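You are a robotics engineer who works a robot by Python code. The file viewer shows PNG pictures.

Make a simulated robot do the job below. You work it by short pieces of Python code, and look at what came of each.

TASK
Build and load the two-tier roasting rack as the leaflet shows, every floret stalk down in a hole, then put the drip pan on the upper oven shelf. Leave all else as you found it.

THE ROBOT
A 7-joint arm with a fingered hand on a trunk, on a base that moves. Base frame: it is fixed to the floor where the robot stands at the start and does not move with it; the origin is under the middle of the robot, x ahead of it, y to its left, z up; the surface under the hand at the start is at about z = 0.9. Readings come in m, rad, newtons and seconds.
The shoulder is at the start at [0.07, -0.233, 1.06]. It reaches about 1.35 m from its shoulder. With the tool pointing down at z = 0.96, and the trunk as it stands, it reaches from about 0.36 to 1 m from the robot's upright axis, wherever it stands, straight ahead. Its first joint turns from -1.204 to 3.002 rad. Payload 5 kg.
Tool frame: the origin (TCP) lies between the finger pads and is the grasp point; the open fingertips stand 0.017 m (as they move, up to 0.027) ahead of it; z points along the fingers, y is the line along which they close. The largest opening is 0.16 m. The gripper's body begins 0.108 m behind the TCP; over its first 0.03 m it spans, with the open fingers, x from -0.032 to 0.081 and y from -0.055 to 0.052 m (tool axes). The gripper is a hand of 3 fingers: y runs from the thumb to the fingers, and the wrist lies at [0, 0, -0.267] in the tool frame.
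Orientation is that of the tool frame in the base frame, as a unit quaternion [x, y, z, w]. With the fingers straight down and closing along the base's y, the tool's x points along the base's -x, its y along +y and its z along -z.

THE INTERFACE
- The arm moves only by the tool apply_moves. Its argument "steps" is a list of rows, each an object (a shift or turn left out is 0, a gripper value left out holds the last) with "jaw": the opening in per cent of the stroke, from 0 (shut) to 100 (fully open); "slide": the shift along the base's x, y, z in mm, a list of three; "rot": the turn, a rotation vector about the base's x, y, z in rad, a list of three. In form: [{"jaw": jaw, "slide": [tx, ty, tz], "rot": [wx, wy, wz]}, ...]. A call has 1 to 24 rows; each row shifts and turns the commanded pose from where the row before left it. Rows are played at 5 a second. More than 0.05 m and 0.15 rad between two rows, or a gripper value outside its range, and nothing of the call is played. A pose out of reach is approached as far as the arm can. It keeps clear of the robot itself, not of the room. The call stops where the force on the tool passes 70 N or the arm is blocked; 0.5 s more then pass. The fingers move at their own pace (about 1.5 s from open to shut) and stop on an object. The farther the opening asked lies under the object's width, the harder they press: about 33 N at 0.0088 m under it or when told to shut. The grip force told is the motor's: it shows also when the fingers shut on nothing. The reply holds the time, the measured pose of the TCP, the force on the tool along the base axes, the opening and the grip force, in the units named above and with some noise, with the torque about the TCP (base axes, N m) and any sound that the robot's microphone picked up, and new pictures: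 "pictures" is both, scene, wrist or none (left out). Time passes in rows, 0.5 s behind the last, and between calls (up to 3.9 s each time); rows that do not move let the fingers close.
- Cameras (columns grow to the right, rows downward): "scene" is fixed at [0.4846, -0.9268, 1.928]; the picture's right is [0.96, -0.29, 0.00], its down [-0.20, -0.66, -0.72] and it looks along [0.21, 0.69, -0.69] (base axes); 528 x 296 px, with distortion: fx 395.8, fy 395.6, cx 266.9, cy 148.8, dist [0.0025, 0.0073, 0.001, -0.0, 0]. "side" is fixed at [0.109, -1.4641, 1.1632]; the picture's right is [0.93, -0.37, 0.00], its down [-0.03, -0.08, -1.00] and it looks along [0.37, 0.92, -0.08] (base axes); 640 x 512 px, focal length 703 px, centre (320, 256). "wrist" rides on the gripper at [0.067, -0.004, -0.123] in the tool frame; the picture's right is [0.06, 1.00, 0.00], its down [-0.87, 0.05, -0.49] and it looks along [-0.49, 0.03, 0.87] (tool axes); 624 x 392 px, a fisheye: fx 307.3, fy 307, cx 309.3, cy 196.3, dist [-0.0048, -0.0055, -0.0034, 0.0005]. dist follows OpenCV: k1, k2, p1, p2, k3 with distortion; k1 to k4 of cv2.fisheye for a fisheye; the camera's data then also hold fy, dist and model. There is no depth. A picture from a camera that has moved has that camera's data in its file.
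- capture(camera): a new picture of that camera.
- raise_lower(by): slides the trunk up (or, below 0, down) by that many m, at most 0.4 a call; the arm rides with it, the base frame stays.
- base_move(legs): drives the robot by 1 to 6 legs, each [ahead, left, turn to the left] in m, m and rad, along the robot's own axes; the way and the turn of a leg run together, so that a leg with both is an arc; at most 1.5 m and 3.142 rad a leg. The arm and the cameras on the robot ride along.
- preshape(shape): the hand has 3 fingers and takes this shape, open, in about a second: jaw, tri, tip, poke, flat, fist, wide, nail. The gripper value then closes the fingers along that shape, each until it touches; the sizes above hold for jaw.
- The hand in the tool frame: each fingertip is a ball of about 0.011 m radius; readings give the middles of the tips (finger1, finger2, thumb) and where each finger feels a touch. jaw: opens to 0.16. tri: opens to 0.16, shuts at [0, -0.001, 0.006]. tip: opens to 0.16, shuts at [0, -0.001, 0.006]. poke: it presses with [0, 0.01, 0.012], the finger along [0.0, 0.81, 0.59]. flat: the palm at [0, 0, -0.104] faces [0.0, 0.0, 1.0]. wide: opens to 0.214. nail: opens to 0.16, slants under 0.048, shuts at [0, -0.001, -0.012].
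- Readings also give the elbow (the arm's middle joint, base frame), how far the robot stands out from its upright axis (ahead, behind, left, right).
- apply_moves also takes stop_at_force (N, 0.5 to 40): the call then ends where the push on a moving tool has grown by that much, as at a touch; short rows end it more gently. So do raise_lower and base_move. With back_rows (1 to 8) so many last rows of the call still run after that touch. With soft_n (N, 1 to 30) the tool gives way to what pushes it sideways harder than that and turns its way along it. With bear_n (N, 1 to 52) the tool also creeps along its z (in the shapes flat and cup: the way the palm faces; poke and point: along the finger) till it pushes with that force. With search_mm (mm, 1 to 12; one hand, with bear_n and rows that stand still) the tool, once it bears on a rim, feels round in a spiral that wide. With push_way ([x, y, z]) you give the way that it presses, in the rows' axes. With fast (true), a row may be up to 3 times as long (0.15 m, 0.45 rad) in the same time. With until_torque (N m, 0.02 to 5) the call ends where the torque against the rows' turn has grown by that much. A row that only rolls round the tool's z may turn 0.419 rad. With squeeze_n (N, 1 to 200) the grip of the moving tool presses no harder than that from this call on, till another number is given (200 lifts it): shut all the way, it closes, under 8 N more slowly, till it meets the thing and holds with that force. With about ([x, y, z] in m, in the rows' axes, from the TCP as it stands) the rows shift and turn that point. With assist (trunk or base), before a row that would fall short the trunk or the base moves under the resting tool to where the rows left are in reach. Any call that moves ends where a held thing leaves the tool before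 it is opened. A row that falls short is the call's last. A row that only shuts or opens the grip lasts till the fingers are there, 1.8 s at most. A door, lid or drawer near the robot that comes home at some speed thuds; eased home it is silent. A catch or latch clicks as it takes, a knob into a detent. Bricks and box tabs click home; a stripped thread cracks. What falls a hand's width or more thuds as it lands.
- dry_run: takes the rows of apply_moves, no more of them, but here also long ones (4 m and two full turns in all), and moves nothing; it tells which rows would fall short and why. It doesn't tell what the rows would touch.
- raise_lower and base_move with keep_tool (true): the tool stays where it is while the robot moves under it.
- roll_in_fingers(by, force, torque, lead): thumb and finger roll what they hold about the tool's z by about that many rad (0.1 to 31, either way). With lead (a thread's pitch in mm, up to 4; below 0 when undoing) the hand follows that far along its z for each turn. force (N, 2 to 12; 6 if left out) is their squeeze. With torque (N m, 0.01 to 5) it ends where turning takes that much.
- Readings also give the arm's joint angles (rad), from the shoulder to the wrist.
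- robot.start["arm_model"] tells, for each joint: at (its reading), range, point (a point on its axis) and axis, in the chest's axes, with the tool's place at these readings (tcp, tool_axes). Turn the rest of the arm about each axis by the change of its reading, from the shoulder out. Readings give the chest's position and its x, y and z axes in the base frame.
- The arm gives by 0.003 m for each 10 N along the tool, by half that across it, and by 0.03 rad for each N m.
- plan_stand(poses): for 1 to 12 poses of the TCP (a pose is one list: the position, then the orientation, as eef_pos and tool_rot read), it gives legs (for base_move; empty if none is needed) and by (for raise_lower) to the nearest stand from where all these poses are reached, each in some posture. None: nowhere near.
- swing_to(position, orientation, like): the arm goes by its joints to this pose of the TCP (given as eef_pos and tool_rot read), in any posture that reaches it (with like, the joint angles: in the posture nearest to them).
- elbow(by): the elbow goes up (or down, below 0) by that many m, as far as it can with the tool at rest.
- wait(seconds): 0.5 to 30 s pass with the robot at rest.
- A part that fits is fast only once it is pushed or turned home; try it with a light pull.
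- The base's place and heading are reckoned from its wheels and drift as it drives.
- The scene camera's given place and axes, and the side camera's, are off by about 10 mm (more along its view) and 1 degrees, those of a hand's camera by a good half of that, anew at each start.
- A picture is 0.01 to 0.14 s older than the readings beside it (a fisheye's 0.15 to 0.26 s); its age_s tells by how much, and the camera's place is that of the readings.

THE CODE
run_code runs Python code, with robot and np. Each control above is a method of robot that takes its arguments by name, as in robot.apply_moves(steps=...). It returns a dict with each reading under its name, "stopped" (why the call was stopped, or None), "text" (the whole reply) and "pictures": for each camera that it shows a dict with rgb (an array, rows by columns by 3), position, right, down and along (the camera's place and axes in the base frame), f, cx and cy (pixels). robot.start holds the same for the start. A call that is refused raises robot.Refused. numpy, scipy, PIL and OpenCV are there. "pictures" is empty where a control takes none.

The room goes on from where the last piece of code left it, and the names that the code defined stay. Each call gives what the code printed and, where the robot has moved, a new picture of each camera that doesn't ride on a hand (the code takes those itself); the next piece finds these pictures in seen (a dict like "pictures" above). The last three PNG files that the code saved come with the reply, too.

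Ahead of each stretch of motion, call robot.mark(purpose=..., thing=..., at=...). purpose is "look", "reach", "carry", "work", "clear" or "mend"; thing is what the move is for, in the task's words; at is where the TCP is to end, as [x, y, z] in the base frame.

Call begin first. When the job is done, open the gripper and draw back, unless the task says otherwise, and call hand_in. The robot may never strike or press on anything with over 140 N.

Request:
begin()

```text
The code runs in /workdir/runs/start0.
time_s: 0.0
eef_pos: [0.8011, -0.0217, 1.0664]
tool_rot: [0.0, 1.0, 0.001, -0.001]
wrist_force: [0.6, -0.5, -0.5]
moment: [0.01, -0.02, 0.02]
opening: 0.16
grip_force: 0.1
shape: jaw
fingertips: [[0.0155, 0.0901, 0.0066], [-0.015, 0.09, 0.0069], [-0.0001, -0.0923, 0.0048]]
joint angles: [2.302, 0.246, -1.998, 1.452, -1.461, 0.721, 1.091]
elbow: [0.4898, -0.3368, 1.4163]
trunk travel left (down, up): [-0.45, 0.49]
robot x, y, heading: [0.0014, 0.0002, 0.001]
stands out: [0.865, 0.28, 0.28, 0.434]
chest position: [0.005, -0.0023, 1.0599]
chest axes: [[1.0, 0.0, -0.0047], [0.0, 1.0, 0.0023], [0.0047, -0.0023, 1.0]]
at 0 s; pictures: scene, side
```

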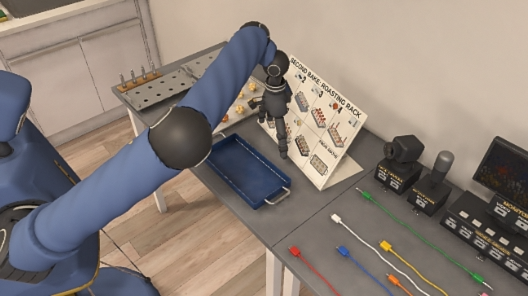

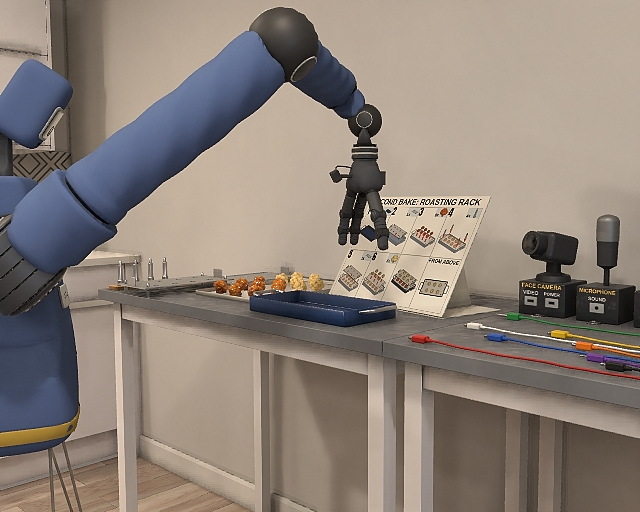

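```python
from PIL import Image
import cv2
print(robot.start.keys())
print({k:v for k,v in robot.start.items() if k not in('pictures',)})
def save(p,name,scale=2,crop=None):
    im=p['rgb'] if isinstance(p,dict) else p
    im=np.asarray(im)
    if crop: im=im[crop[1]:crop[3],crop[0]:crop[2]]
    im=cv2.resize(im,None,fx=scale,fy=scale,interpolation=cv2.INTER_CUBIC)
    Image.fromarray(im).save(name)
r=robot.capture(camera='wrist'); print(r.keys()); w0=r['pictures']['wrist']; print({k:v for k,v in w0.items() if k!='rgb'})
save(w0,'w0.png',2)
s0=robot.capture(camera='scene')['pictures']['scene']; d0=robot.capture(camera='side')['pictures']['side']
save(s0,'s0.png',3); save(d0,'d0.png',4,(80,170,520,360))
```

```text
dict_keys(['stopped', 'text', 'time_s', 'eef_pos', 'tool_rot', 'wrist_force', 'moment', 'opening', 'grip_force', 'shape', 'fingertips', 'joint angles', 'elbow', 'trunk travel left (down, up)', 'robot x, y, heading', 'stands out', 'chest position', 'chest axes', 'pictures', 'arm_model'])
{'stopped': None, 'text': 'time_s: 0.0\neef_pos: [0.8011, -0.0217, 1.0664]\ntool_rot: [0.0, 1.0, 0.001, -0.001]\nwrist_force: [0.6, -0.5, -0.5]\nmoment: [0.01, -0.02, 0.02]\nopening: 0.16\ngrip_force: 0.1\nshape: jaw\nfingertips: [[0.0155, 0.0901, 0.0066], [-0.015, 0.09, 0.0069], [-0.0001, -0.0923, 0.0048]]\njoint angles: [2.302, 0.246, -1.998, 1.452, -1.461, 0.721, 1.091]\nelbow: [0.4898, -0.3368, 1.4163]\ntrunk travel left (down, up): [-0.45, 0.49]\nrobot x, y, heading: [0.0014, 0.0002, 0.001]\nstands out: [0.865, 0.28, 0.28, 0.434]\nchest position: [0.005, -0.0023, 1.0599]\nchest axes: [[1.0, 0.0, -0.0047], [0.0, 1.0, 0.0023], [0.0047, -0.0023, 1.0]]', 'time_s': 0.0, 'eef_pos': [0.8011, -0.0217, 1.0664], 'tool_rot': [0.0, 1.0, 0.001, -0.001], 'wrist_force': [0.6, -0.5, -0.5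], 'moment': [0.01, -0.02, 0.02], 'opening': 0.16, 'grip_force': 0.1, 'shape': 'jaw', 'fingertips': [[0.0155, 0.0901, 0.0066], [-0.015, 0.09, 0.0069], [-0.0001, -0.0923, 0.0048]], 'joint angles': [2.302, 0.246, -1.998, 1.452, -1.461, 0.721, 1.091], 'elbow': [0.4898, -0.3368, 1.4163], 'trunk travel left (down, up)': [-0.45, 0.49], 'robot x, y, heading': [0.0014, 0.0002, 0.001], 'stands out': [0.865, 0.28, 0.28, 0.434], 'chest position': [0.005, -0.0023, 1.0599], 'chest axes': [[1.0, 0.0, -0.0047], [0.0, 1.0, 0.0023], [0.0047, -0.0023, 1.0]], 'arm_model': {'at': [2.30279, 0.24539, -1.99805, 1.45124, -1.46084, 0.72065, 1.09013], 'range': [[-1.15192, 2.96706], [-0.40143, 2.56563], [-2.56563, 2.56563], [0.03491, 2.51327], [-1.46608, 1.46608], [-2.00713, 2.00713], [-3.00197, 3.00197]], 'point': [[0.065, -0.1429, 0.0012], [0.065, -0.2308, 0.0014], [0.1861, -0.2715, 0.1113], [0.4852, -0.3331, 0.3617], [0.7326, 0.0133, 0.3522], [0.7883, -0.0157, 0.282], [0.7888, -0.0159, 0.227]], 'axis': [[0.0, -1.0, 0.0023], [0.6719, -0.0017, -0.7407], [0.7185, -0.2414, 0.6523], [-0.5369, 0.4037, 0.7408], [0.6606, -0.3449, 0.6668], [0.4626, 0.8866, 0.0002], [0.0083, -0.0041, -1.0]], 'slides': [False, False, False, False, False, False, False], 'tcp': [0.7906, -0.0168, 0.0153], 'tool_axes': [[-1.0, 0.0002, -0.0083], [0.0002, 1.0, -0.0041], [0.0083, -0.0041, -1.0]]}}
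dict_keys(['stopped', 'text', 'taken', 'pictures'])
{'position': array([ 0.7348, -0.0256,  1.1907]), 'right': array([-6.020e-02,  9.982e-01, -2.000e-04]), 'down': array([0.8701, 0.0526, 0.4901]), 'along': array([ 0.4892,  0.0292, -0.8717]), 'f': 307.3, 'cx': 309.3, 'cy': 196.3, 'fy': 307.0, 'dist': array([-0.0048, -0.0055, -0.0034,  0.0005]), 'model': 'fisheye', 'age_s': 0.185}
at 0 s; pictures: w0.png, s0.png, d0.png
```

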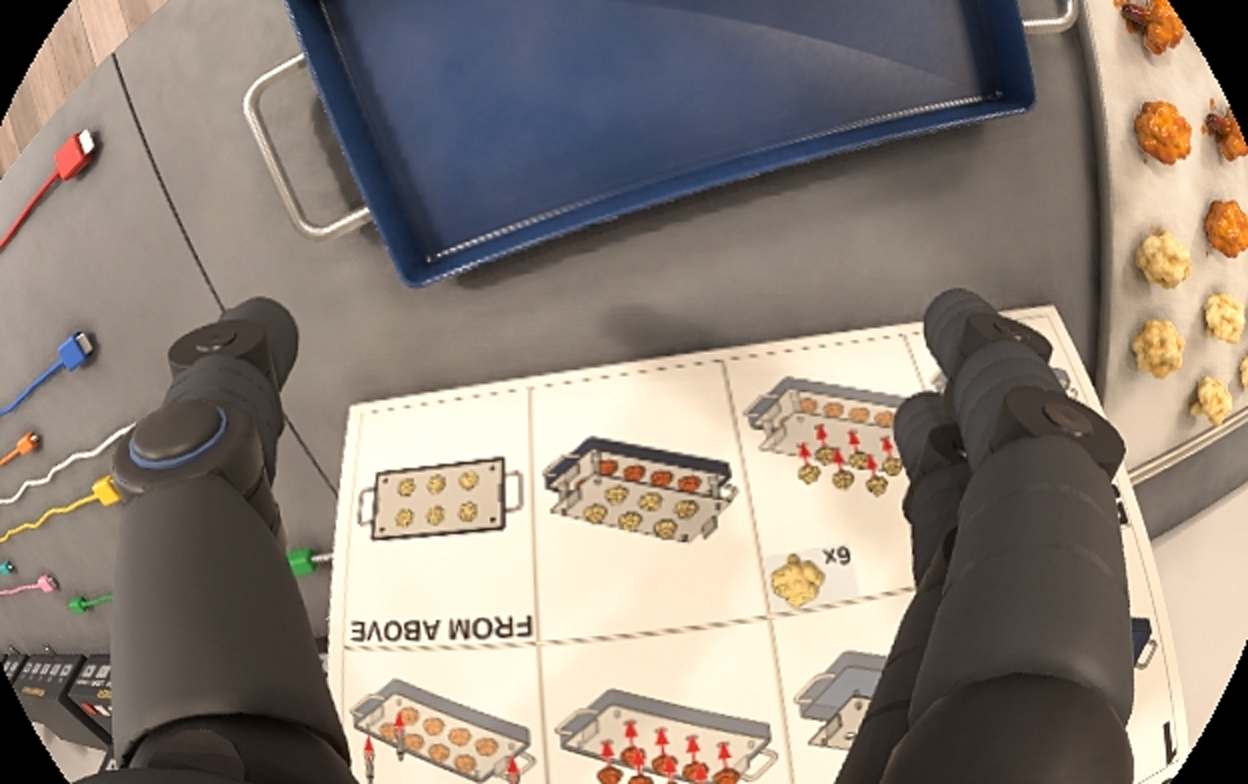

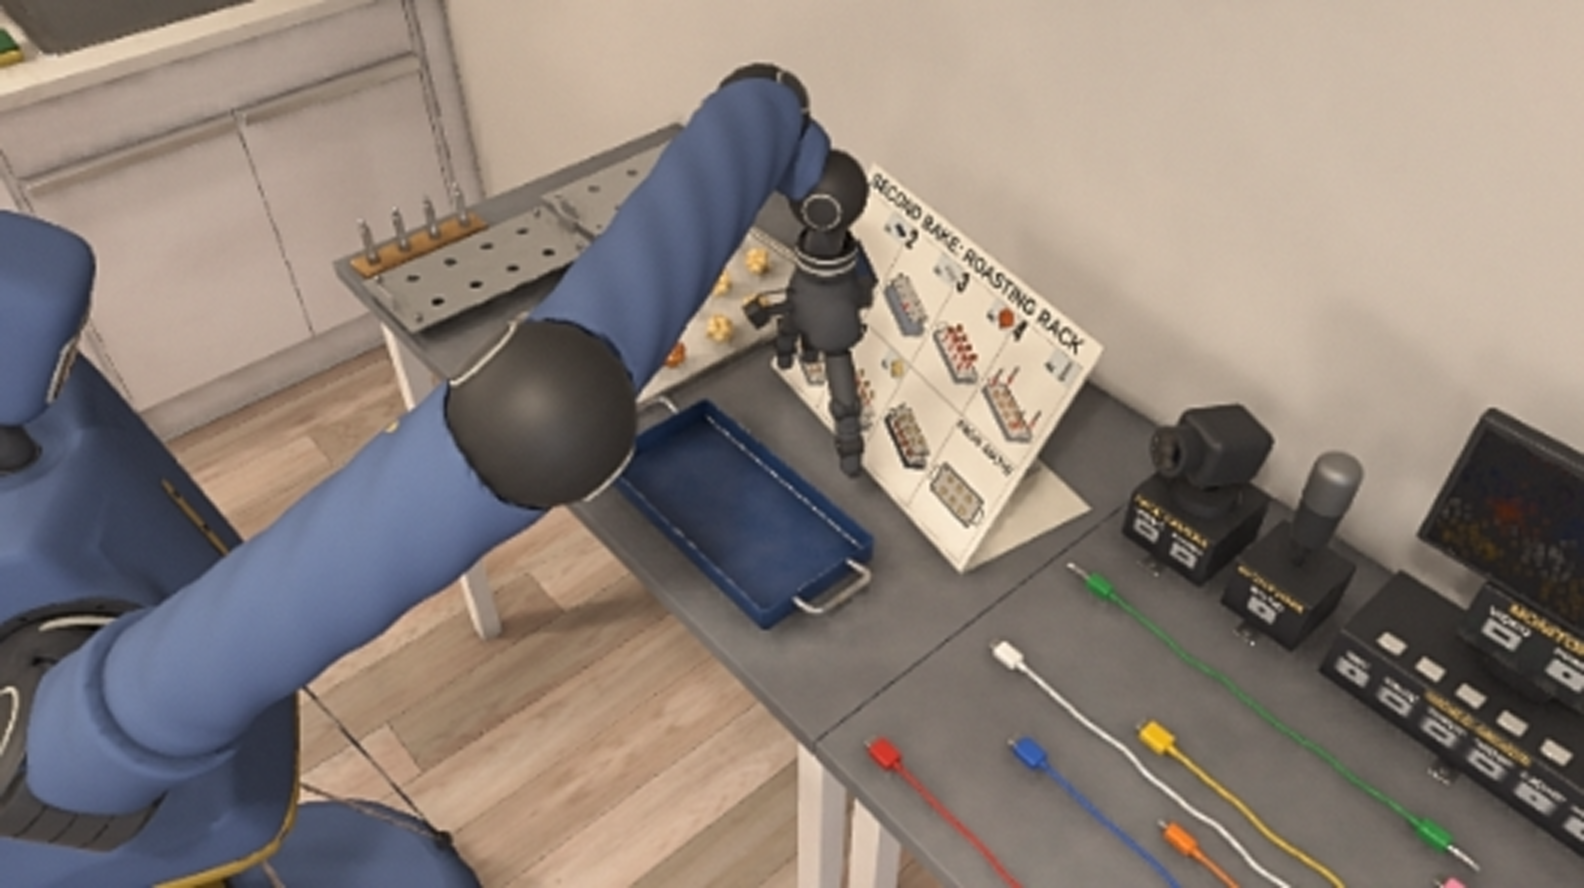

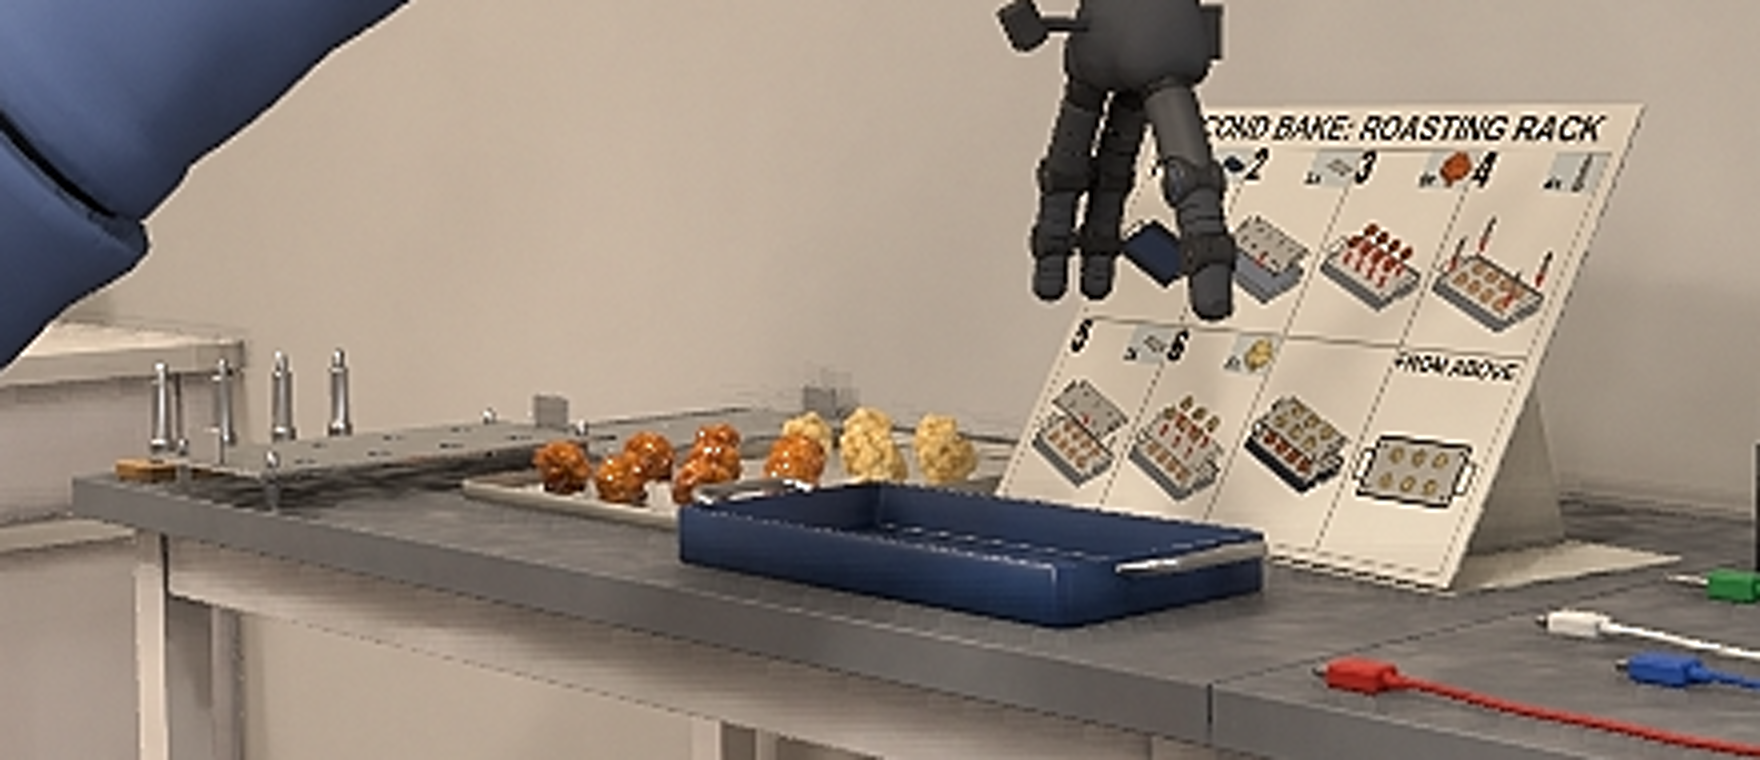

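```python
def avg(cam,n=6):
    ps=[robot.capture(camera=cam)['pictures'][cam] for i in range(n)]
    p=dict(ps[-1]); p['rgb']=np.mean([q['rgb'].astype(float) for q in ps],0).round().astype(np.uint8); return p
w0=avg('wrist'); s0=avg('scene'); d0=avg('side')
save(w0['rgb'][::-1,::-1],'w0.png',4,(20,0,480,260))
save(d0,'d0.png',9,(320,190,500,325))
save(s0,'s0.png',8,(100,30,280,150))
print({k:v for k,v in s0.items() if k!='rgb'});print({k:v for k,v in d0.items() if k!='rgb'})
```

```text
{'position': array([ 0.4846, -0.9268,  1.928 ]), 'right': array([ 0.9561, -0.2932,  0.    ]), 'down': array([-0.2031, -0.6622, -0.7213]), 'along': array([ 0.2115,  0.6896, -0.6926]), 'f': 395.8, 'cx': 266.9, 'cy': 148.8, 'fy': 395.6, 'dist': array([ 0.0025,  0.0073,  0.001 , -0.    ,  0.    ]), 'model': 'radial', 'age_s': 0.074}
{'position': array([ 0.109 , -1.4641,  1.1632]), 'right': array([ 0.9271, -0.3748,  0.    ]), 'down': array([-0.0306, -0.0757, -0.9967]), 'along': array([ 0.3736,  0.924 , -0.0816]), 'f': 703.4, 'cx': 320.0, 'cy': 256.0, 'age_s': 0.084}
at 0 s; pictures: w0.png, d0.png, s0.png
```

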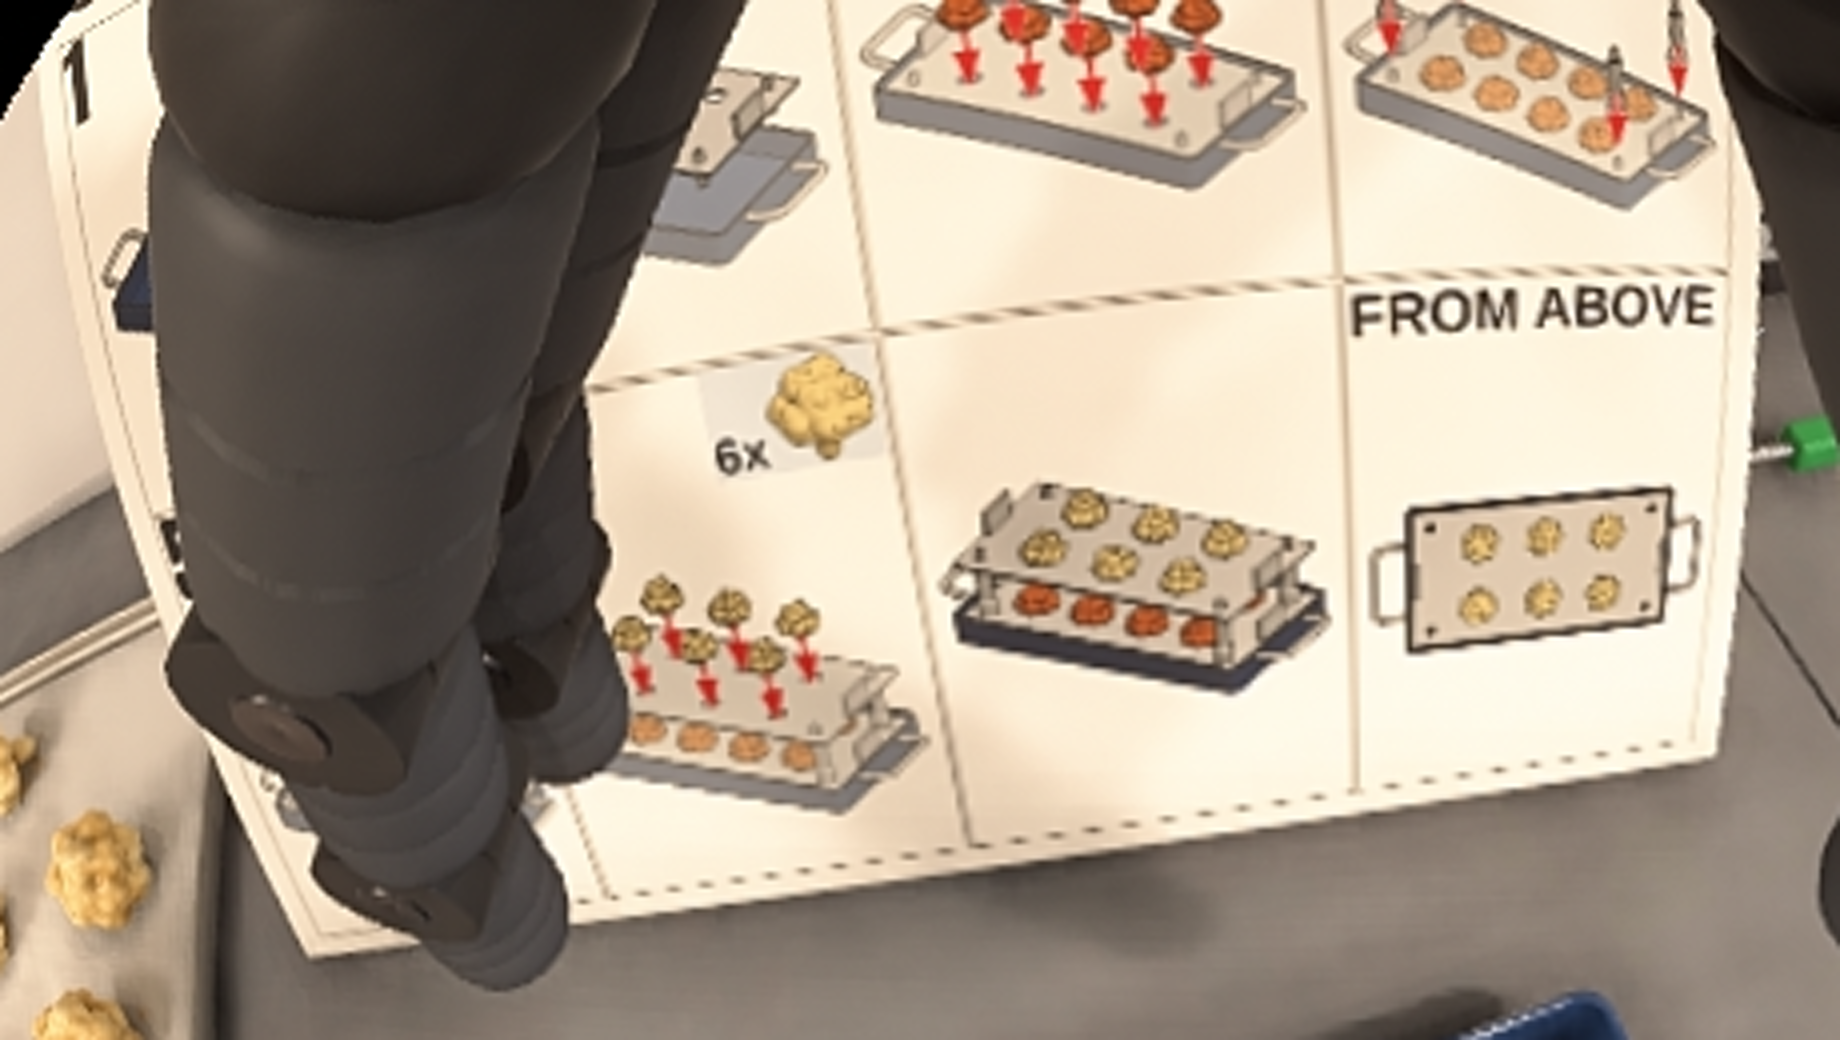

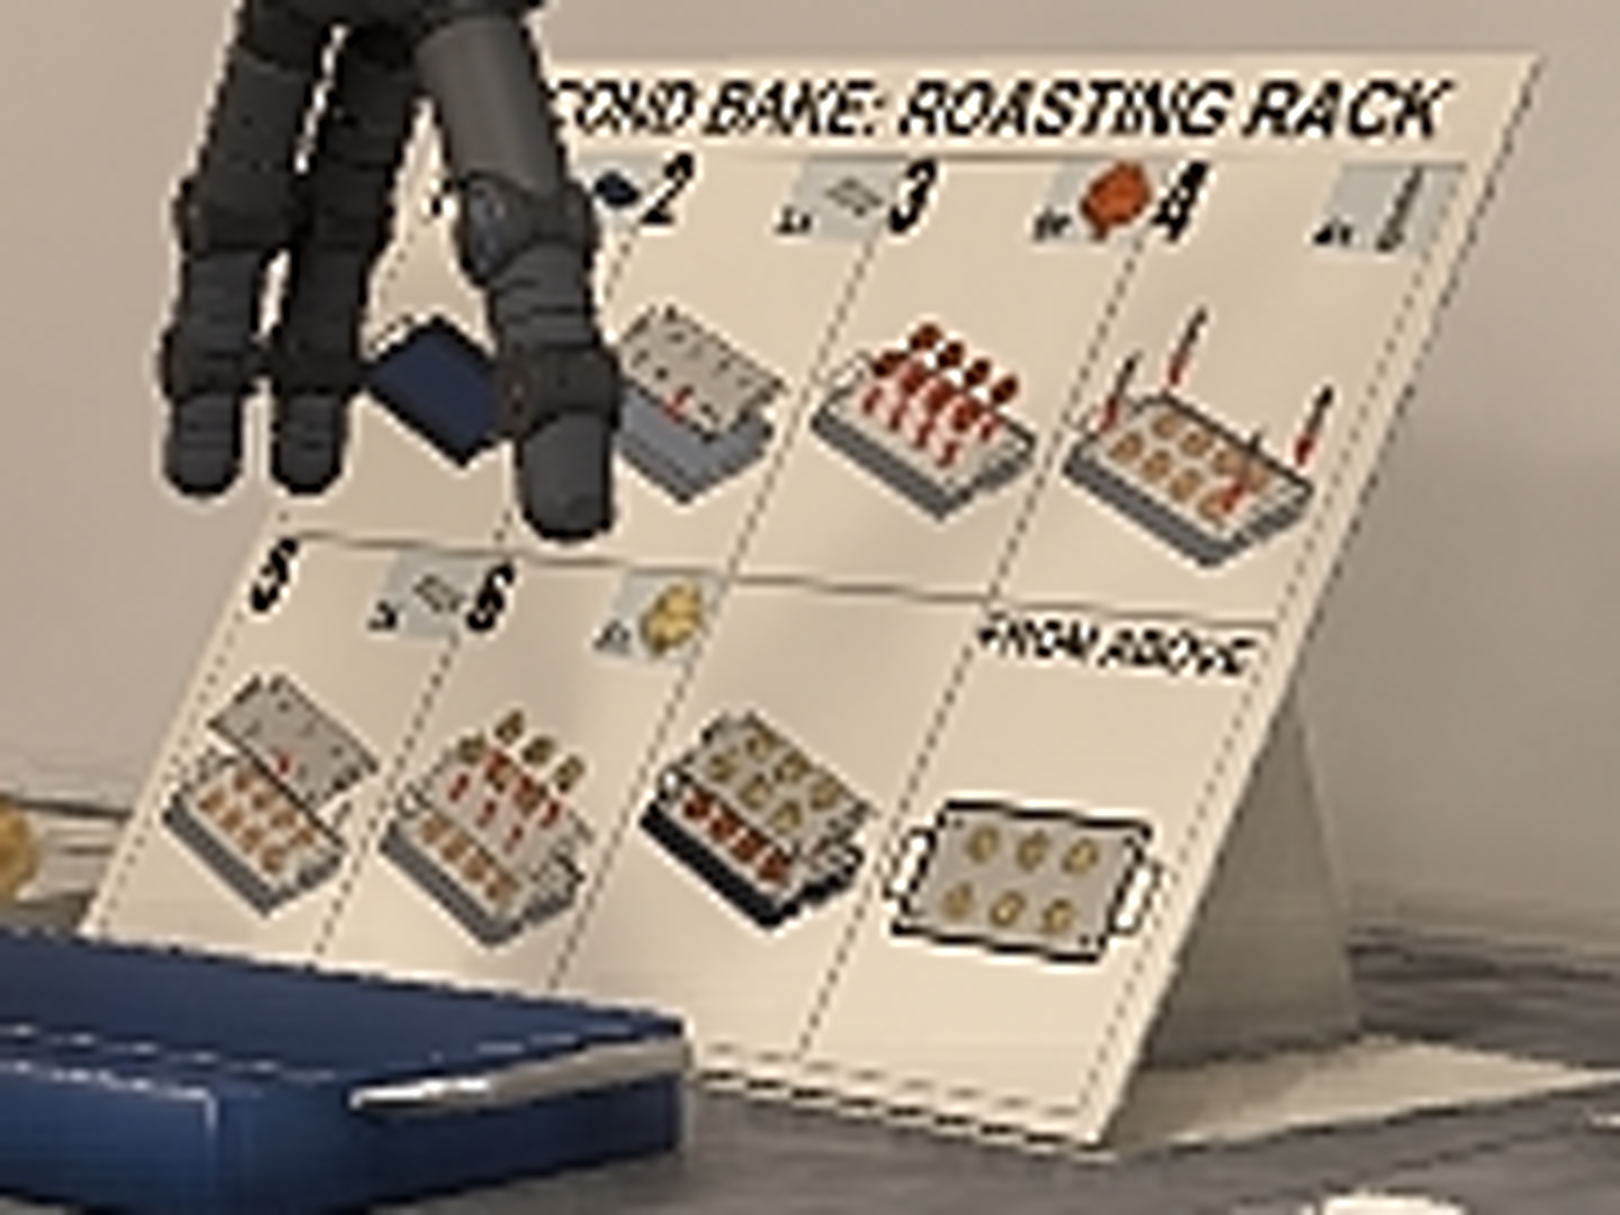

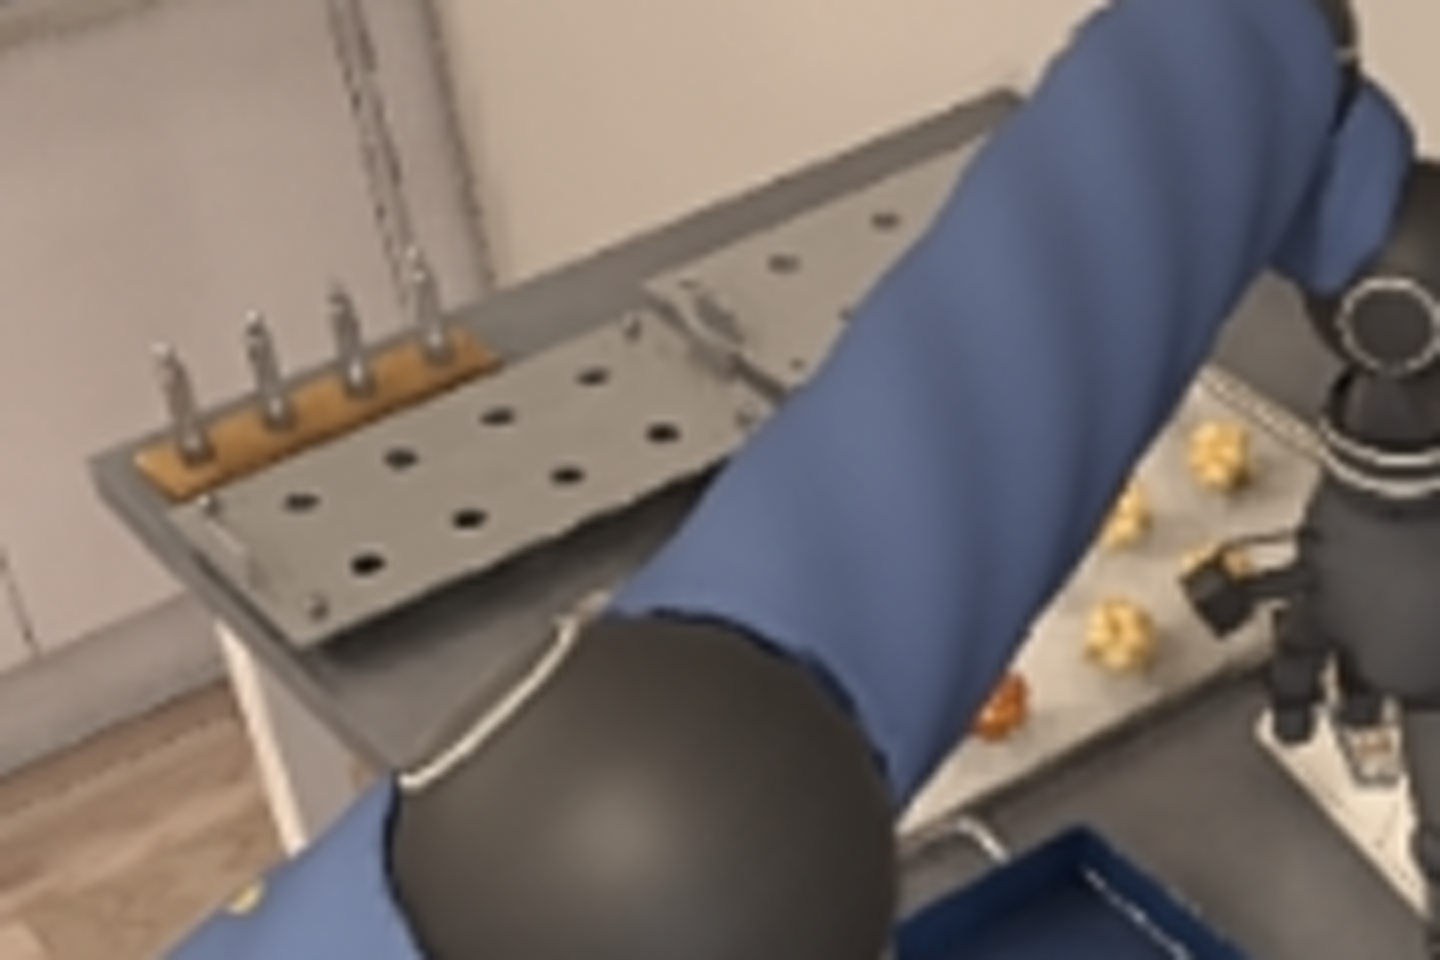

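```python
from scipy.spatial.transform import Rotation as Rot
from scipy.optimize import least_squares
np.set_printoptions(precision=4,suppress=True,linewidth=150)
def camR(p): return np.array([p['right'],p['down'],p['along']],float)
def Kof(p): return np.array([[p['f'],0,p['cx']],[0,p.get('fy',p['f']),p['cy']],[0,0,1.]])
def ray(p,uv):
    uv=np.array(uv,float).reshape(-1,1,2)
    if p.get('model')=='fisheye':
        m=(uv.reshape(-1,2)-[p['cx'],p['cy']])/[p['f'],p['fy']]
        td=np.linalg.norm(m,axis=1); th=td.copy(); k=p['dist']
        for i in range(20): th=td/(1+k[0]*th**2+k[1]*th**4+k[2]*th**6+k[3]*th**8)
        d=np.c_[m/np.maximum(td,1e-9)[:,None]*np.sin(th)[:,None],np.cos(th)]
    else:
        n=cv2.undistortPoints(uv,Kof(p),np.array(p.get('dist',np.zeros(5)),float)).reshape(-1,2)
        d=np.c_[n,np.ones(len(n))]
    d=d@camR(p); d/=np.linalg.norm(d,axis=1)[:,None]
    return d
def proj(p,X):
    X=np.array(X,float).reshape(-1,3); c=(X-p['position'])@camR(p).T
    if p.get('model')=='fisheye':
        r=np.linalg.norm(c[:,:2],axis=1); th=np.arctan2(r,c[:,2]); k=p['dist']
        td=th*(1+k[0]*th**2+k[1]*th**4+k[2]*th**6+k[3]*th**8)
        return c[:,:2]/np.maximum(r,1e-12)[:,None]*td[:,None]*[p['f'],p['fy']]+[p['cx'],p['cy']]
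    return cv2.projectPoints(c,np.zeros(3),np.zeros(3),Kof(p),np.array(p.get('dist',np.zeros(5)),float))[0].reshape(-1,2)
def onz(p,uv,z):
    d=ray(p,uv); t=(z-p['position'][2])/d[:,2]; return p['position']+d*t[:,None]
def tri(obs):
    A=np.zeros((3,3));b=np.zeros(3)
    for p,uv in obs:
        d=ray(p,uv)[0]; M=np.eye(3)-np.outer(d,d); A+=M;b+=M@p['position']
    X=np.linalg.solve(A,b); return X,[np.round(proj(p,X)[0]-uv,1) for p,uv in obs]
def U(pts,scale,o=(0,0)): return (np.array(pts,float)+0.5)/scale-0.5+np.array(o)
# pan corners
sc=U([(706,402),(872,543),(768,611)],3); dc=U([(878,483),(1264,514),(1057,563),(681,507)],4,(80,170)); wc=U([(1034,104),(416,287)],2)
print(tri([(s0,sc[0]),(d0,dc[0]),(w0,wc[0])]));print(tri([(s0,sc[1]),(d0,dc[1]),(w0,wc[1])]));print(tri([(s0,sc[2]),(d0,dc[2])]))
# posts tops
sp=U([(162,347),(252,315),(335,285),(414,252)],8,(100,30)); dp=U([(161,362),(222,357),(280,352),(339,348)],4,(80,170))
for a,b in zip(sp,dp): print(tri([(s0,a),(d0,b)]))
print('table corner',tri([(s0,U((90,460),8,(100,30))),(d0,U((74,479),4,(80,170)))]))
print('table seam',tri([(s0,U((815,741),3)),(d0,U((1211,684),4,(80,170)))]))
print('leaflet',tri([(s0,U((963,571),3)),(d0,U((1450,590),4,(80,170))),(w0,U((351,405),2))]), tri([(s0,U((1102,348),3)),(d0,U((1644,104),4,(80,170)))]))
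print(onz(s0,U([(300,648),(168,506),(632,309),(645,282),(300,501),(368,565),(592,376),(662,432),(208,510),(318,612),(632,333),(745,425)],8,(100,30)),0.92))
print(onz(s0,U([(1005,90)],8,(100,30)),0.9),onz(s0,U([(876,163)],3),1.1))
```

```text
(array([0.7068, 0.1699, 0.9353]), [array([2.9, 0.5]), array([-2.5, -0.2]), array([ 2.6, -3.8])])
(array([ 0.8244, -0.113 ,  0.9434]), [array([ 2.5, -1.1]), array([-3.7,  1.4]), array([-3.6, -1.3])])
(array([ 0.6824, -0.1688,  0.9368]), [array([0.8, 0.1]), array([-1.2, -0.2])])
(array([0.32  , 0.6288, 0.9906]), [array([3.1, 0.7]), array([-4.2, -1.7])])
(array([0.3663, 0.6477, 0.9907]), [array([2.8, 0.7]), array([-3.8, -1.4])])
(array([0.411 , 0.6643, 0.9914]), [array([2.6, 0.6]), array([-3.6, -1.3])])
(array([0.4565, 0.6843, 0.9918]), [array([2.9, 0.7]), array([-4. , -1.4])])
table corner (array([0.2611, 0.6686, 0.9037]), [array([3. , 0.7]), array([-4.2, -1.6])])
table seam (array([ 0.6923, -0.314 ,  0.9016]), [array([1.9, 0.4]), array([-3.1, -0.4])])
leaflet (array([ 0.9112, -0.1654,  0.9106]), [array([1.6, 1.7]), array([-3.2, -1.5]), array([1.7, 1.8])]) (array([ 1.0558, -0.1269,  1.1696]), [array([2.9, 0.6]), array([-3.9, -0.1])])
[[0.3512 0.4486 0.92  ]
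 [0.2915 0.5956 0.92  ]
 [0.5576 0.7178 0.92  ]
 [0.569  0.7449 0.92  ]
 [0.3597 0.5795 0.92  ]
 [0.3901 0.5102 0.92  ]
 [0.5262 0.6544 0.92  ]
 [0.5561 0.5872 0.92  ]
 [0.3119 0.5856 0.92  ]
 [0.3621 0.4766 0.92  ]
 [0.554  0.6923 0.92  ]
 [0.6012 0.5805 0.92  ]]
[[0.8293 0.9429 0.9   ]] [[0.9945 0.3957 1.1   ]]
at 0 s; pictures: none, as the robot has not moved
```

```python
AM=robot.start['arm_model']
q0=np.array(AM['at']); rng_=np.array(AM['range']); Pj=np.array(AM['point']); Aj=np.array(AM['axis']); Aj/=np.linalg.norm(Aj,axis=1)[:,None]
T0=np.array(AM['tcp']); R0=np.array(AM['tool_axes']).T
def fk(q,pts=False):
    R=np.eye(3);t=np.zeros(3);ps=[];ax=[]
    for i in range(7):
        ps.append(R@Pj[i]+t); ax.append(R@Aj[i])
        Ri=Rot.from_rotvec(Aj[i]*(q[i]-q0[i])).as_matrix()
        t=t+R@(Pj[i]-Ri@Pj[i]); R=R@Ri
    if pts: return R@T0+t,R@R0,np.array(ps),np.array(ax)
    return R@T0+t,R@R0
def ik(p,R,qi=None,n=60):
    q=q0.copy() if qi is None else np.array(qi,float).copy()
    mid=rng_.mean(1); hw=(rng_[:,1]-rng_[:,0])/2
    for it in range(n):
        pp,RR,ps,ax=fk(q,True)
        e=np.r_[p-pp,0.3*Rot.from_matrix(R@RR.T).as_rotvec()]
        J=np.vstack([np.cross(ax,pp-ps).T,0.3*ax.T])
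        Ji=J.T@np.linalg.inv(J@J.T+1e-4*np.eye(6))
        g=-((q-mid)/hw)**7/hw*0.3*(it<n-10)
        dq=Ji@e+(np.eye(7)-Ji@J)@g
        dq*=min(1,0.3/np.abs(dq).max()); q=np.clip(q+dq,rng_[:,0],rng_[:,1])
    return q,np.linalg.norm(e),np.min(np.minimum(q-rng_[:,0],rng_[:,1]-q))
def Rz(a): return Rot.from_rotvec([0,0,a]).as_matrix()
RD=np.diag([-1.,1,-1])
def down(yaw): return Rz(yaw)@RD
TH=np.radians(23.7); uu=np.array([np.cos(TH),np.sin(TH),0]); vv=np.array([-np.sin(TH),np.cos(TH),0])
tg={'panL':(0.64,-0.14,0.95),'panR':(0.64,-0.42,0.95),'panRhi':(0.64,-0.42,1.08),'lowplate':(0.67,0.35,0.93),'lownear':(0.53,0.35,0.93),'post':(0.56,0.46,0.97),'up':(0.97,0.35,0.92),'flo1':(0.68,0.05,0.93),'flo2':(0.98,0.1,0.93)}
for st in [(0,0,1.06),(0.1,0.15,1.06),(0.1,0.15,1.25),(0.1,0.15,1.4),(0.1,0.3,1.25),(0.05,0.2,1.3)]:
    print(st)
    for k,t in tg.items():
        out=[]
        for yaw in(-90,-45,0,45,90):
            q,e,m=ik(np.array(t)-st,down(np.radians(yaw)))
            out.append('%5.2f'%m if e<2e-3 else '  -- ')
        print('  %9s'%k,' '.join(out))
```

```text
(0, 0, 1.06)
       panL  0.02  0.28  0.29  0.29  0.29
       panR  0.09  0.09  0.09  0.09  0.09
     panRhi  0.04  0.04  0.03  0.03  0.03
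   lowplate   --   0.14  0.14  0.14  0.14
    lownear   --   0.19  0.19  0.19  0.18
       post   --    --    --    --    -- 
         up   --    --    --    --    -- 
       flo1   --   0.35  0.37  0.37  0.37
       flo2  0.10  0.08  0.07  0.07  0.07
(0.1, 0.15, 1.06)
       panL  0.15  0.16  0.16  0.16  0.16
       panR   --    --    --    --    -- 
     panRhi   --    --    --    --    -- 
   lowplate   --   0.34  0.42  0.42  0.42
    lownear   --   0.04  0.39  0.39  0.39
       post   --   0.14  0.27  0.27  0.27
         up  0.21  0.22  0.22  0.22  0.22
       flo1   --   0.31  0.32  0.32  0.32
       flo2  0.24  0.28  0.29  0.29  0.29
(0.1, 0.15, 1.25)
       panL  0.10  0.16  0.16  0.16  0.16
       panR   --    --    --    --    -- 
     panRhi   --    --    --    --    -- 
   lowplate   --   0.32  0.39  0.39  0.39
    lownear   --   0.02  0.33  0.33  0.33
       post   --   0.10  0.19  0.19  0.19
         up  0.21  0.27  0.27  0.27  0.27
       flo1   --   0.29  0.28  0.28  0.28
       flo2  0.26  0.31  0.32  0.32  0.32
(0.1, 0.15, 1.4)
       panL  0.16  0.24  0.24  0.24  0.24
       panR  0.13  0.13  0.13  0.13  0.13
     panRhi   --    --    --    --    -- 
   lowplate   --   0.33  0.37  0.37  0.37
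    lownear   --   0.09  0.29  0.29  0.29
       post   --   0.15  0.15  0.15  0.15
         up  0.22  0.26  0.26  0.26  0.26
       flo1   --   0.33  0.34  0.34  0.34
       flo2  0.27  0.33  0.33  0.34  0.34
(0.1, 0.3, 1.25)
       panL  0.08  0.08  0.08  0.08  0.08
       panR   --    --    --    --    -- 
     panRhi   --    --    --    --    -- 
   lowplate   --   0.37  0.39  0.39  0.39
    lownear   --   0.06  0.12  0.12  0.12
       post   --   0.08  0.33  0.33  0.33
         up  0.24  0.32  0.33  0.33  0.33
       flo1  0.07  0.25  0.25  0.25  0.25
       flo2  0.26  0.29  0.29  0.29  0.29
(0.05, 0.2, 1.3)
       panL  0.21  0.21  0.21  0.22  0.22
       panR  0.02  0.02  0.02  0.02  0.02
     panRhi   --    --    --    --    -- 
   lowplate   --   0.36  0.39  0.40  0.40
    lownear   --   0.15  0.37  0.37  0.37
       post   --   0.20  0.27  0.27  0.27
         up  0.22  0.28  0.29  0.29  0.29
       flo1   --   0.32  0.32  0.32  0.32
       flo2  0.26  0.30  0.30  0.31  0.31
at 0 s; pictures: none, as the robot has not moved
```

```python
import time
t0=time.time()
keys=['panL','panR','panRhi','lowplate','lownear','post','up','flo1','flo2']
print(keys)
for hd in (0,20):
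  for u_ in (-0.05,0.03,0.1):
    for v_ in (0.0,0.12,0.24):
      for z_ in (1.2,1.45):
        out=[]
        for k in keys:
            p=Rz(-np.radians(hd))@(np.array(tg[k])-(u_,v_,z_))
            q,e,m=ik(p,down(np.radians(20-hd)),n=40)
            out.append('%5.2f'%m if e<2e-3 else '  -- ')
        print(hd,u_,v_,z_,' '.join(out))
print(time.time()-t0)
```

```text
['panL', 'panR', 'panRhi', 'lowplate', 'lownear', 'post', 'up', 'flo1', 'flo2']
0 -0.05 0.0 1.2  0.31  0.17  0.12  0.12  0.15   --    --   0.37   -- 
0 -0.05 0.0 1.45  0.35  0.30  0.22  0.10  0.13   --    --   0.38   -- 
0 -0.05 0.12 1.2  0.25  0.10  0.05  0.33  0.35  0.18   --   0.34  0.18
0 -0.05 0.12 1.45  0.33  0.28  0.17  0.31  0.32  0.15   --   0.37  0.25
0 -0.05 0.24 1.2  0.19  0.04   --   0.38  0.41  0.38   --   0.29  0.23
0 -0.05 0.24 1.45  0.31  0.27  0.13  0.38  0.38  0.34   --   0.35  0.30
0 0.03 0.0 1.2  0.32  0.13  0.08  0.15  0.14   --    --   0.39  0.28
0 0.03 0.0 1.45  0.34  0.28  0.18  0.13  0.11   --    --   0.38  0.31
0 0.03 0.12 1.2  0.24  0.03   --   0.35  0.34  0.18  0.07  0.35  0.29
0 0.03 0.12 1.45  0.32  0.26  0.11  0.32  0.29  0.13  0.01  0.37  0.33
0 0.03 0.24 1.2  0.16   --    --   0.40  0.32  0.38  0.29  0.29  0.28
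0 0.03 0.24 1.45  0.29  0.24  0.06  0.38  0.38  0.32  0.30  0.34  0.34
0 0.1 0.0 1.2  0.17  0.08  0.03  0.15  0.12   --    --   0.40  0.32
0 0.1 0.0 1.45  0.29  0.26  0.15  0.12  0.07   --    --   0.38  0.34
0 0.1 0.12 1.2  0.15   --    --   0.35  0.31  0.16  0.20  0.30  0.32
0 0.1 0.12 1.45  0.28  0.23  0.04  0.31  0.24  0.10  0.19  0.36  0.36
0 0.1 0.24 1.2  0.12   --    --   0.41  0.20  0.36  0.33  0.25  0.30
0 0.1 0.24 1.45  0.27  0.22   --   0.38  0.35  0.28  0.34  0.33  0.36
20 -0.05 0.0 1.2  0.16   --    --   0.35  0.39  0.33   --   0.29  0.23
20 -0.05 0.0 1.45  0.29  0.21   --   0.36  0.37  0.32   --   0.35  0.32
20 -0.05 0.12 1.2  0.03   --    --   0.34  0.38  0.38  0.22  0.22  0.22
20 -0.05 0.12 1.45  0.25  0.20   --   0.37  0.37  0.37  0.31  0.32  0.32
20 -0.05 0.24 1.2   --    --    --   0.31  0.29  0.37  0.24  0.13  0.19
20 -0.05 0.24 1.45  0.21  0.21  0.02  0.36  0.35  0.37  0.32  0.30  0.32
20 0.03 0.0 1.2  0.15   --    --   0.37  0.41  0.32  0.26  0.30  0.26
20 0.03 0.0 1.45  0.27  0.20   --   0.37  0.37  0.29  0.30  0.34  0.34
20 0.03 0.12 1.2   --   0.07   --   0.36  0.34  0.40  0.28  0.23  0.24
20 0.03 0.12 1.45  0.23  0.23  0.11  0.37  0.37  0.38  0.33  0.31  0.34
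20 0.03 0.24 1.2   --   0.25   --   0.33  0.14  0.37  0.27  0.11  0.20
20 0.03 0.24 1.45  0.20  0.27  0.22  0.35  0.29  0.38  0.35  0.28  0.33
20 0.1 0.0 1.2   --    --    --   0.39  0.42  0.29  0.30  0.21  0.28
20 0.1 0.0 1.45  0.13  0.21  0.04  0.37  0.36  0.25  0.33  0.34  0.35
20 0.1 0.12 1.2   --   0.27   --   0.38  0.24  0.41  0.30  0.11  0.25
20 0.1 0.12 1.45  0.14  0.29  0.24  0.37  0.37  0.38  0.35  0.26  0.34
20 0.1 0.24 1.2   --   0.32   --   0.27  0.03  0.26  0.29  0.07  0.20
20 0.1 0.24 1.45  0.20  0.34  0.32  0.35  0.19  0.36  0.35  0.23  0.32
9.425037145614624
at 0 s; pictures: none, as the robot has not moved
```

```python
def show(r,keys=('stopped','time_s','eef_pos','tool_rot','wrist_force','moment','opening','grip_force')):
    print({k:r.get(k) for k in keys})
st=0.02*uu+0.22*vv
robot.mark(purpose='reach',thing='lower rack plate',at=list(st+0.8*uu-0.02*vv+[0,0,1.42]))
r=robot.raise_lower(by=0.36); show(r)
# arc leg: way and turn run together
a=TH; c=np.array([[np.sin(a),-(1-np.cos(a))],[1-np.cos(a),np.sin(a)]])/a
leg=np.linalg.solve(c,st[:2]); print(leg)
r=robot.base_move(legs=[[float(leg[0]),float(leg[1]),float(TH)]]); print(r['text'])
w1=avg('wrist',4); save(w1['rgb'][::-1,::-1],'w1.png',3)
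```

```text
{'stopped': None, 'time_s': 4.9, 'eef_pos': [0.8, -0.0219, 1.4256], 'tool_rot': [0.0, 1.0, 0.001, -0.001], 'wrist_force': [-0.6, -0.5, 0.0], 'moment': [0.01, 0.0, -0.04], 'opening': 0.16, 'grip_force': 0.1}
[-0.0258  0.221 ]
time_s: 7.2
eef_pos: [0.6715, 0.5116, 1.4247]
tool_rot: [-0.204, 0.979, 0.001, -0.001]
wrist_force: [-0.5, 0.1, -0.2]
moment: [0.02, 0.07, 0.01]
opening: 0.1601
grip_force: 0.0
shape: jaw
fingertips: [[0.0155, 0.0903, 0.0058], [-0.0154, 0.0899, 0.0064], [-0.0001, -0.0923, 0.0048]]
joint angles: [2.304, 0.248, -1.997, 1.456, -1.461, 0.721, 1.093]
elbow: [0.5141, 0.0991, 1.7772]
trunk travel left (down, up): [-0.81, 0.13]
robot x, y, heading: [-0.0706, 0.2114, 0.408]
stands out: [0.866, 0.28, 0.28, 0.436]
chest position: [-0.0654, 0.2122, 1.4198]
chest axes: [[0.9168, 0.3993, -0.0046], [-0.3993, 0.9168, 0.0018], [0.005, 0.0002, 1.0]]
at 7 s; pictures: scene, side, w1.png
```

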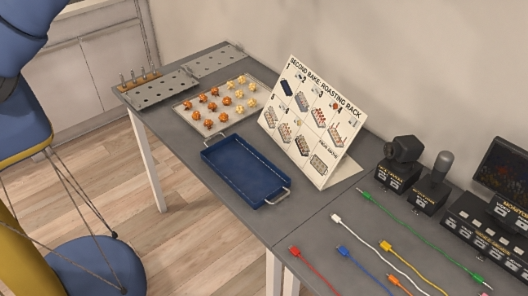

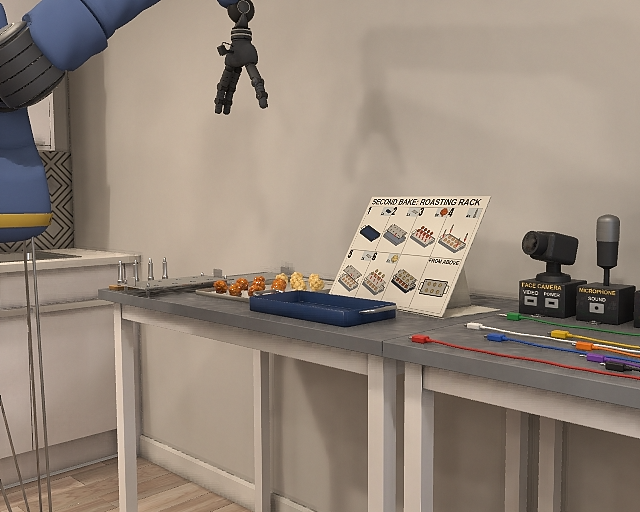

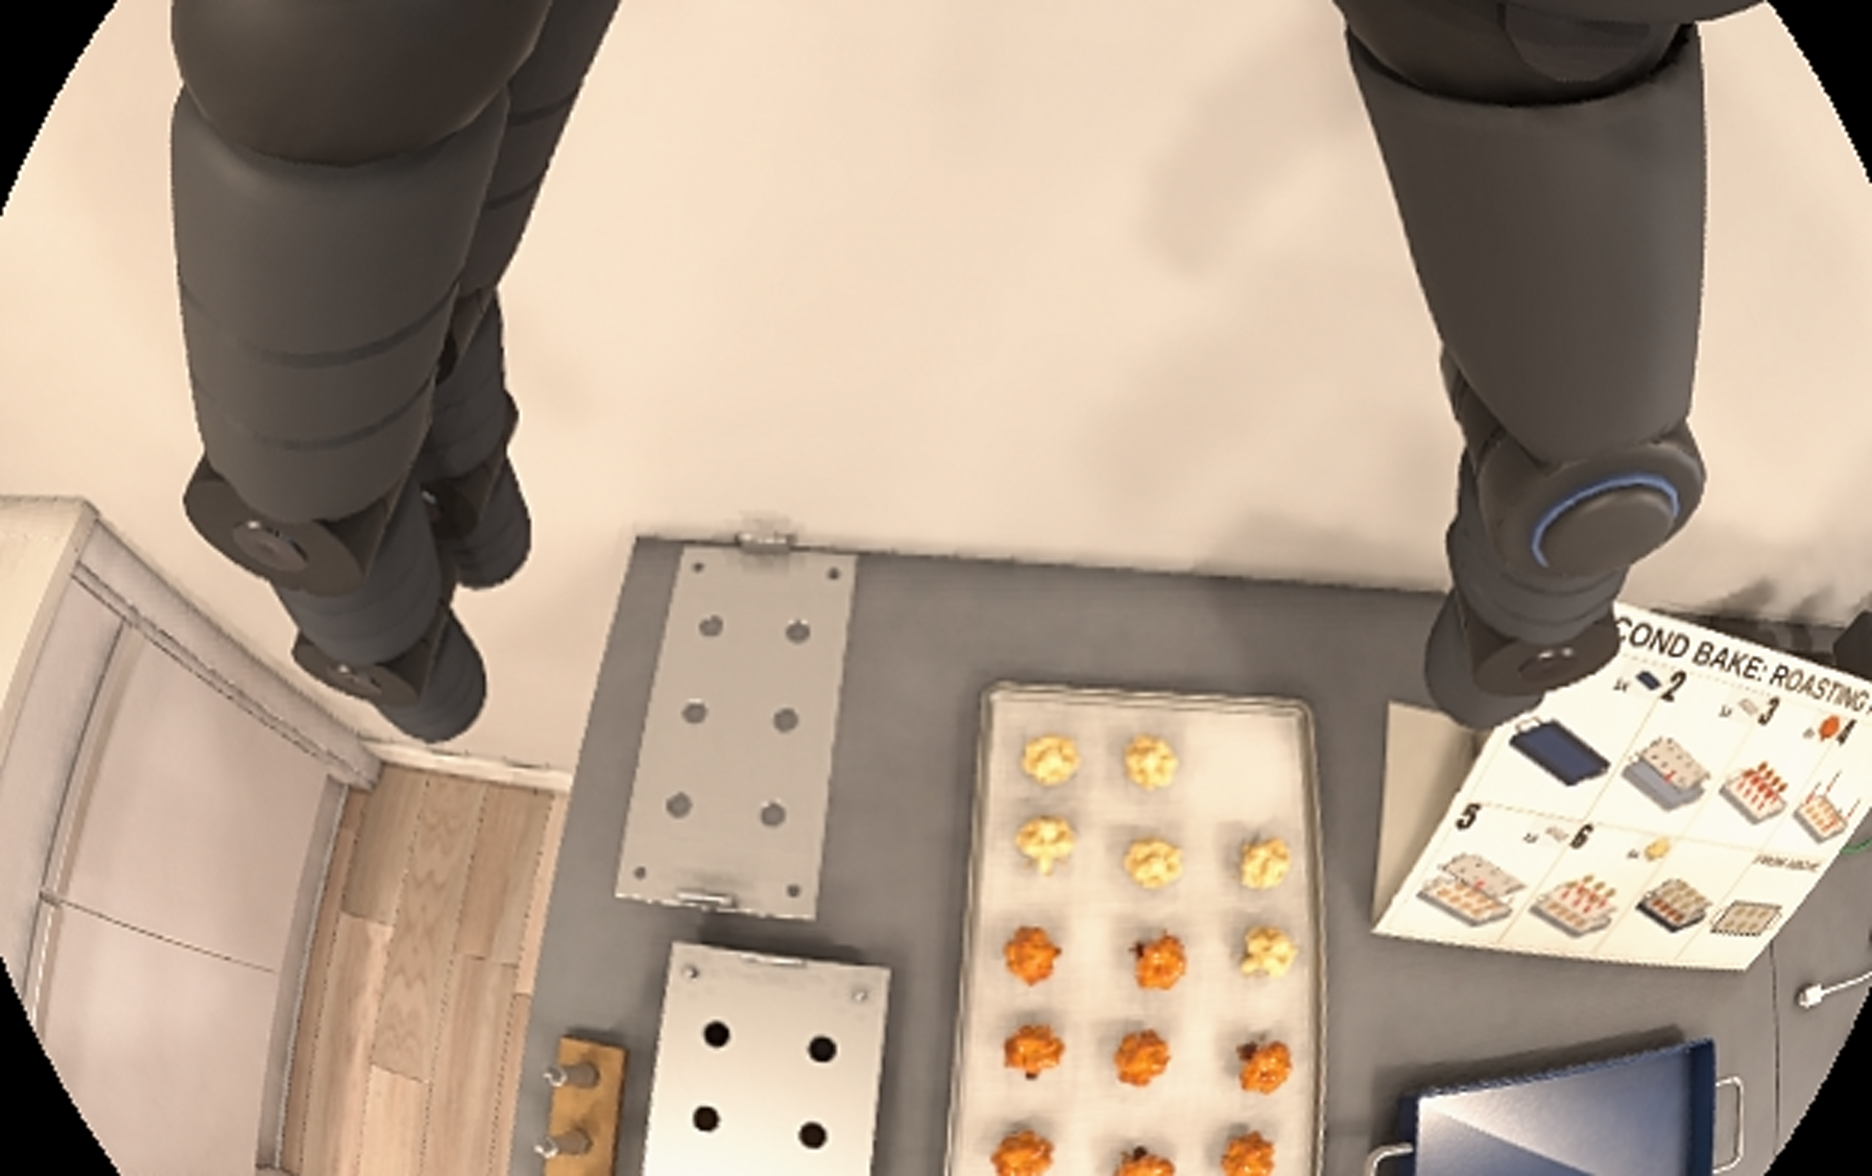

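```python
s1=avg('scene',8); d1=avg('side',8)
save(s1,'s1.png',9,(105,35,300,215)); save(d1,'d1.png',10,(100,245,280,315)); save(w1['rgb'][::-1,::-1],'w1.png',7,(170,170,460,392))
```

```text
at 7 s; pictures: s1.png, d1.png
```

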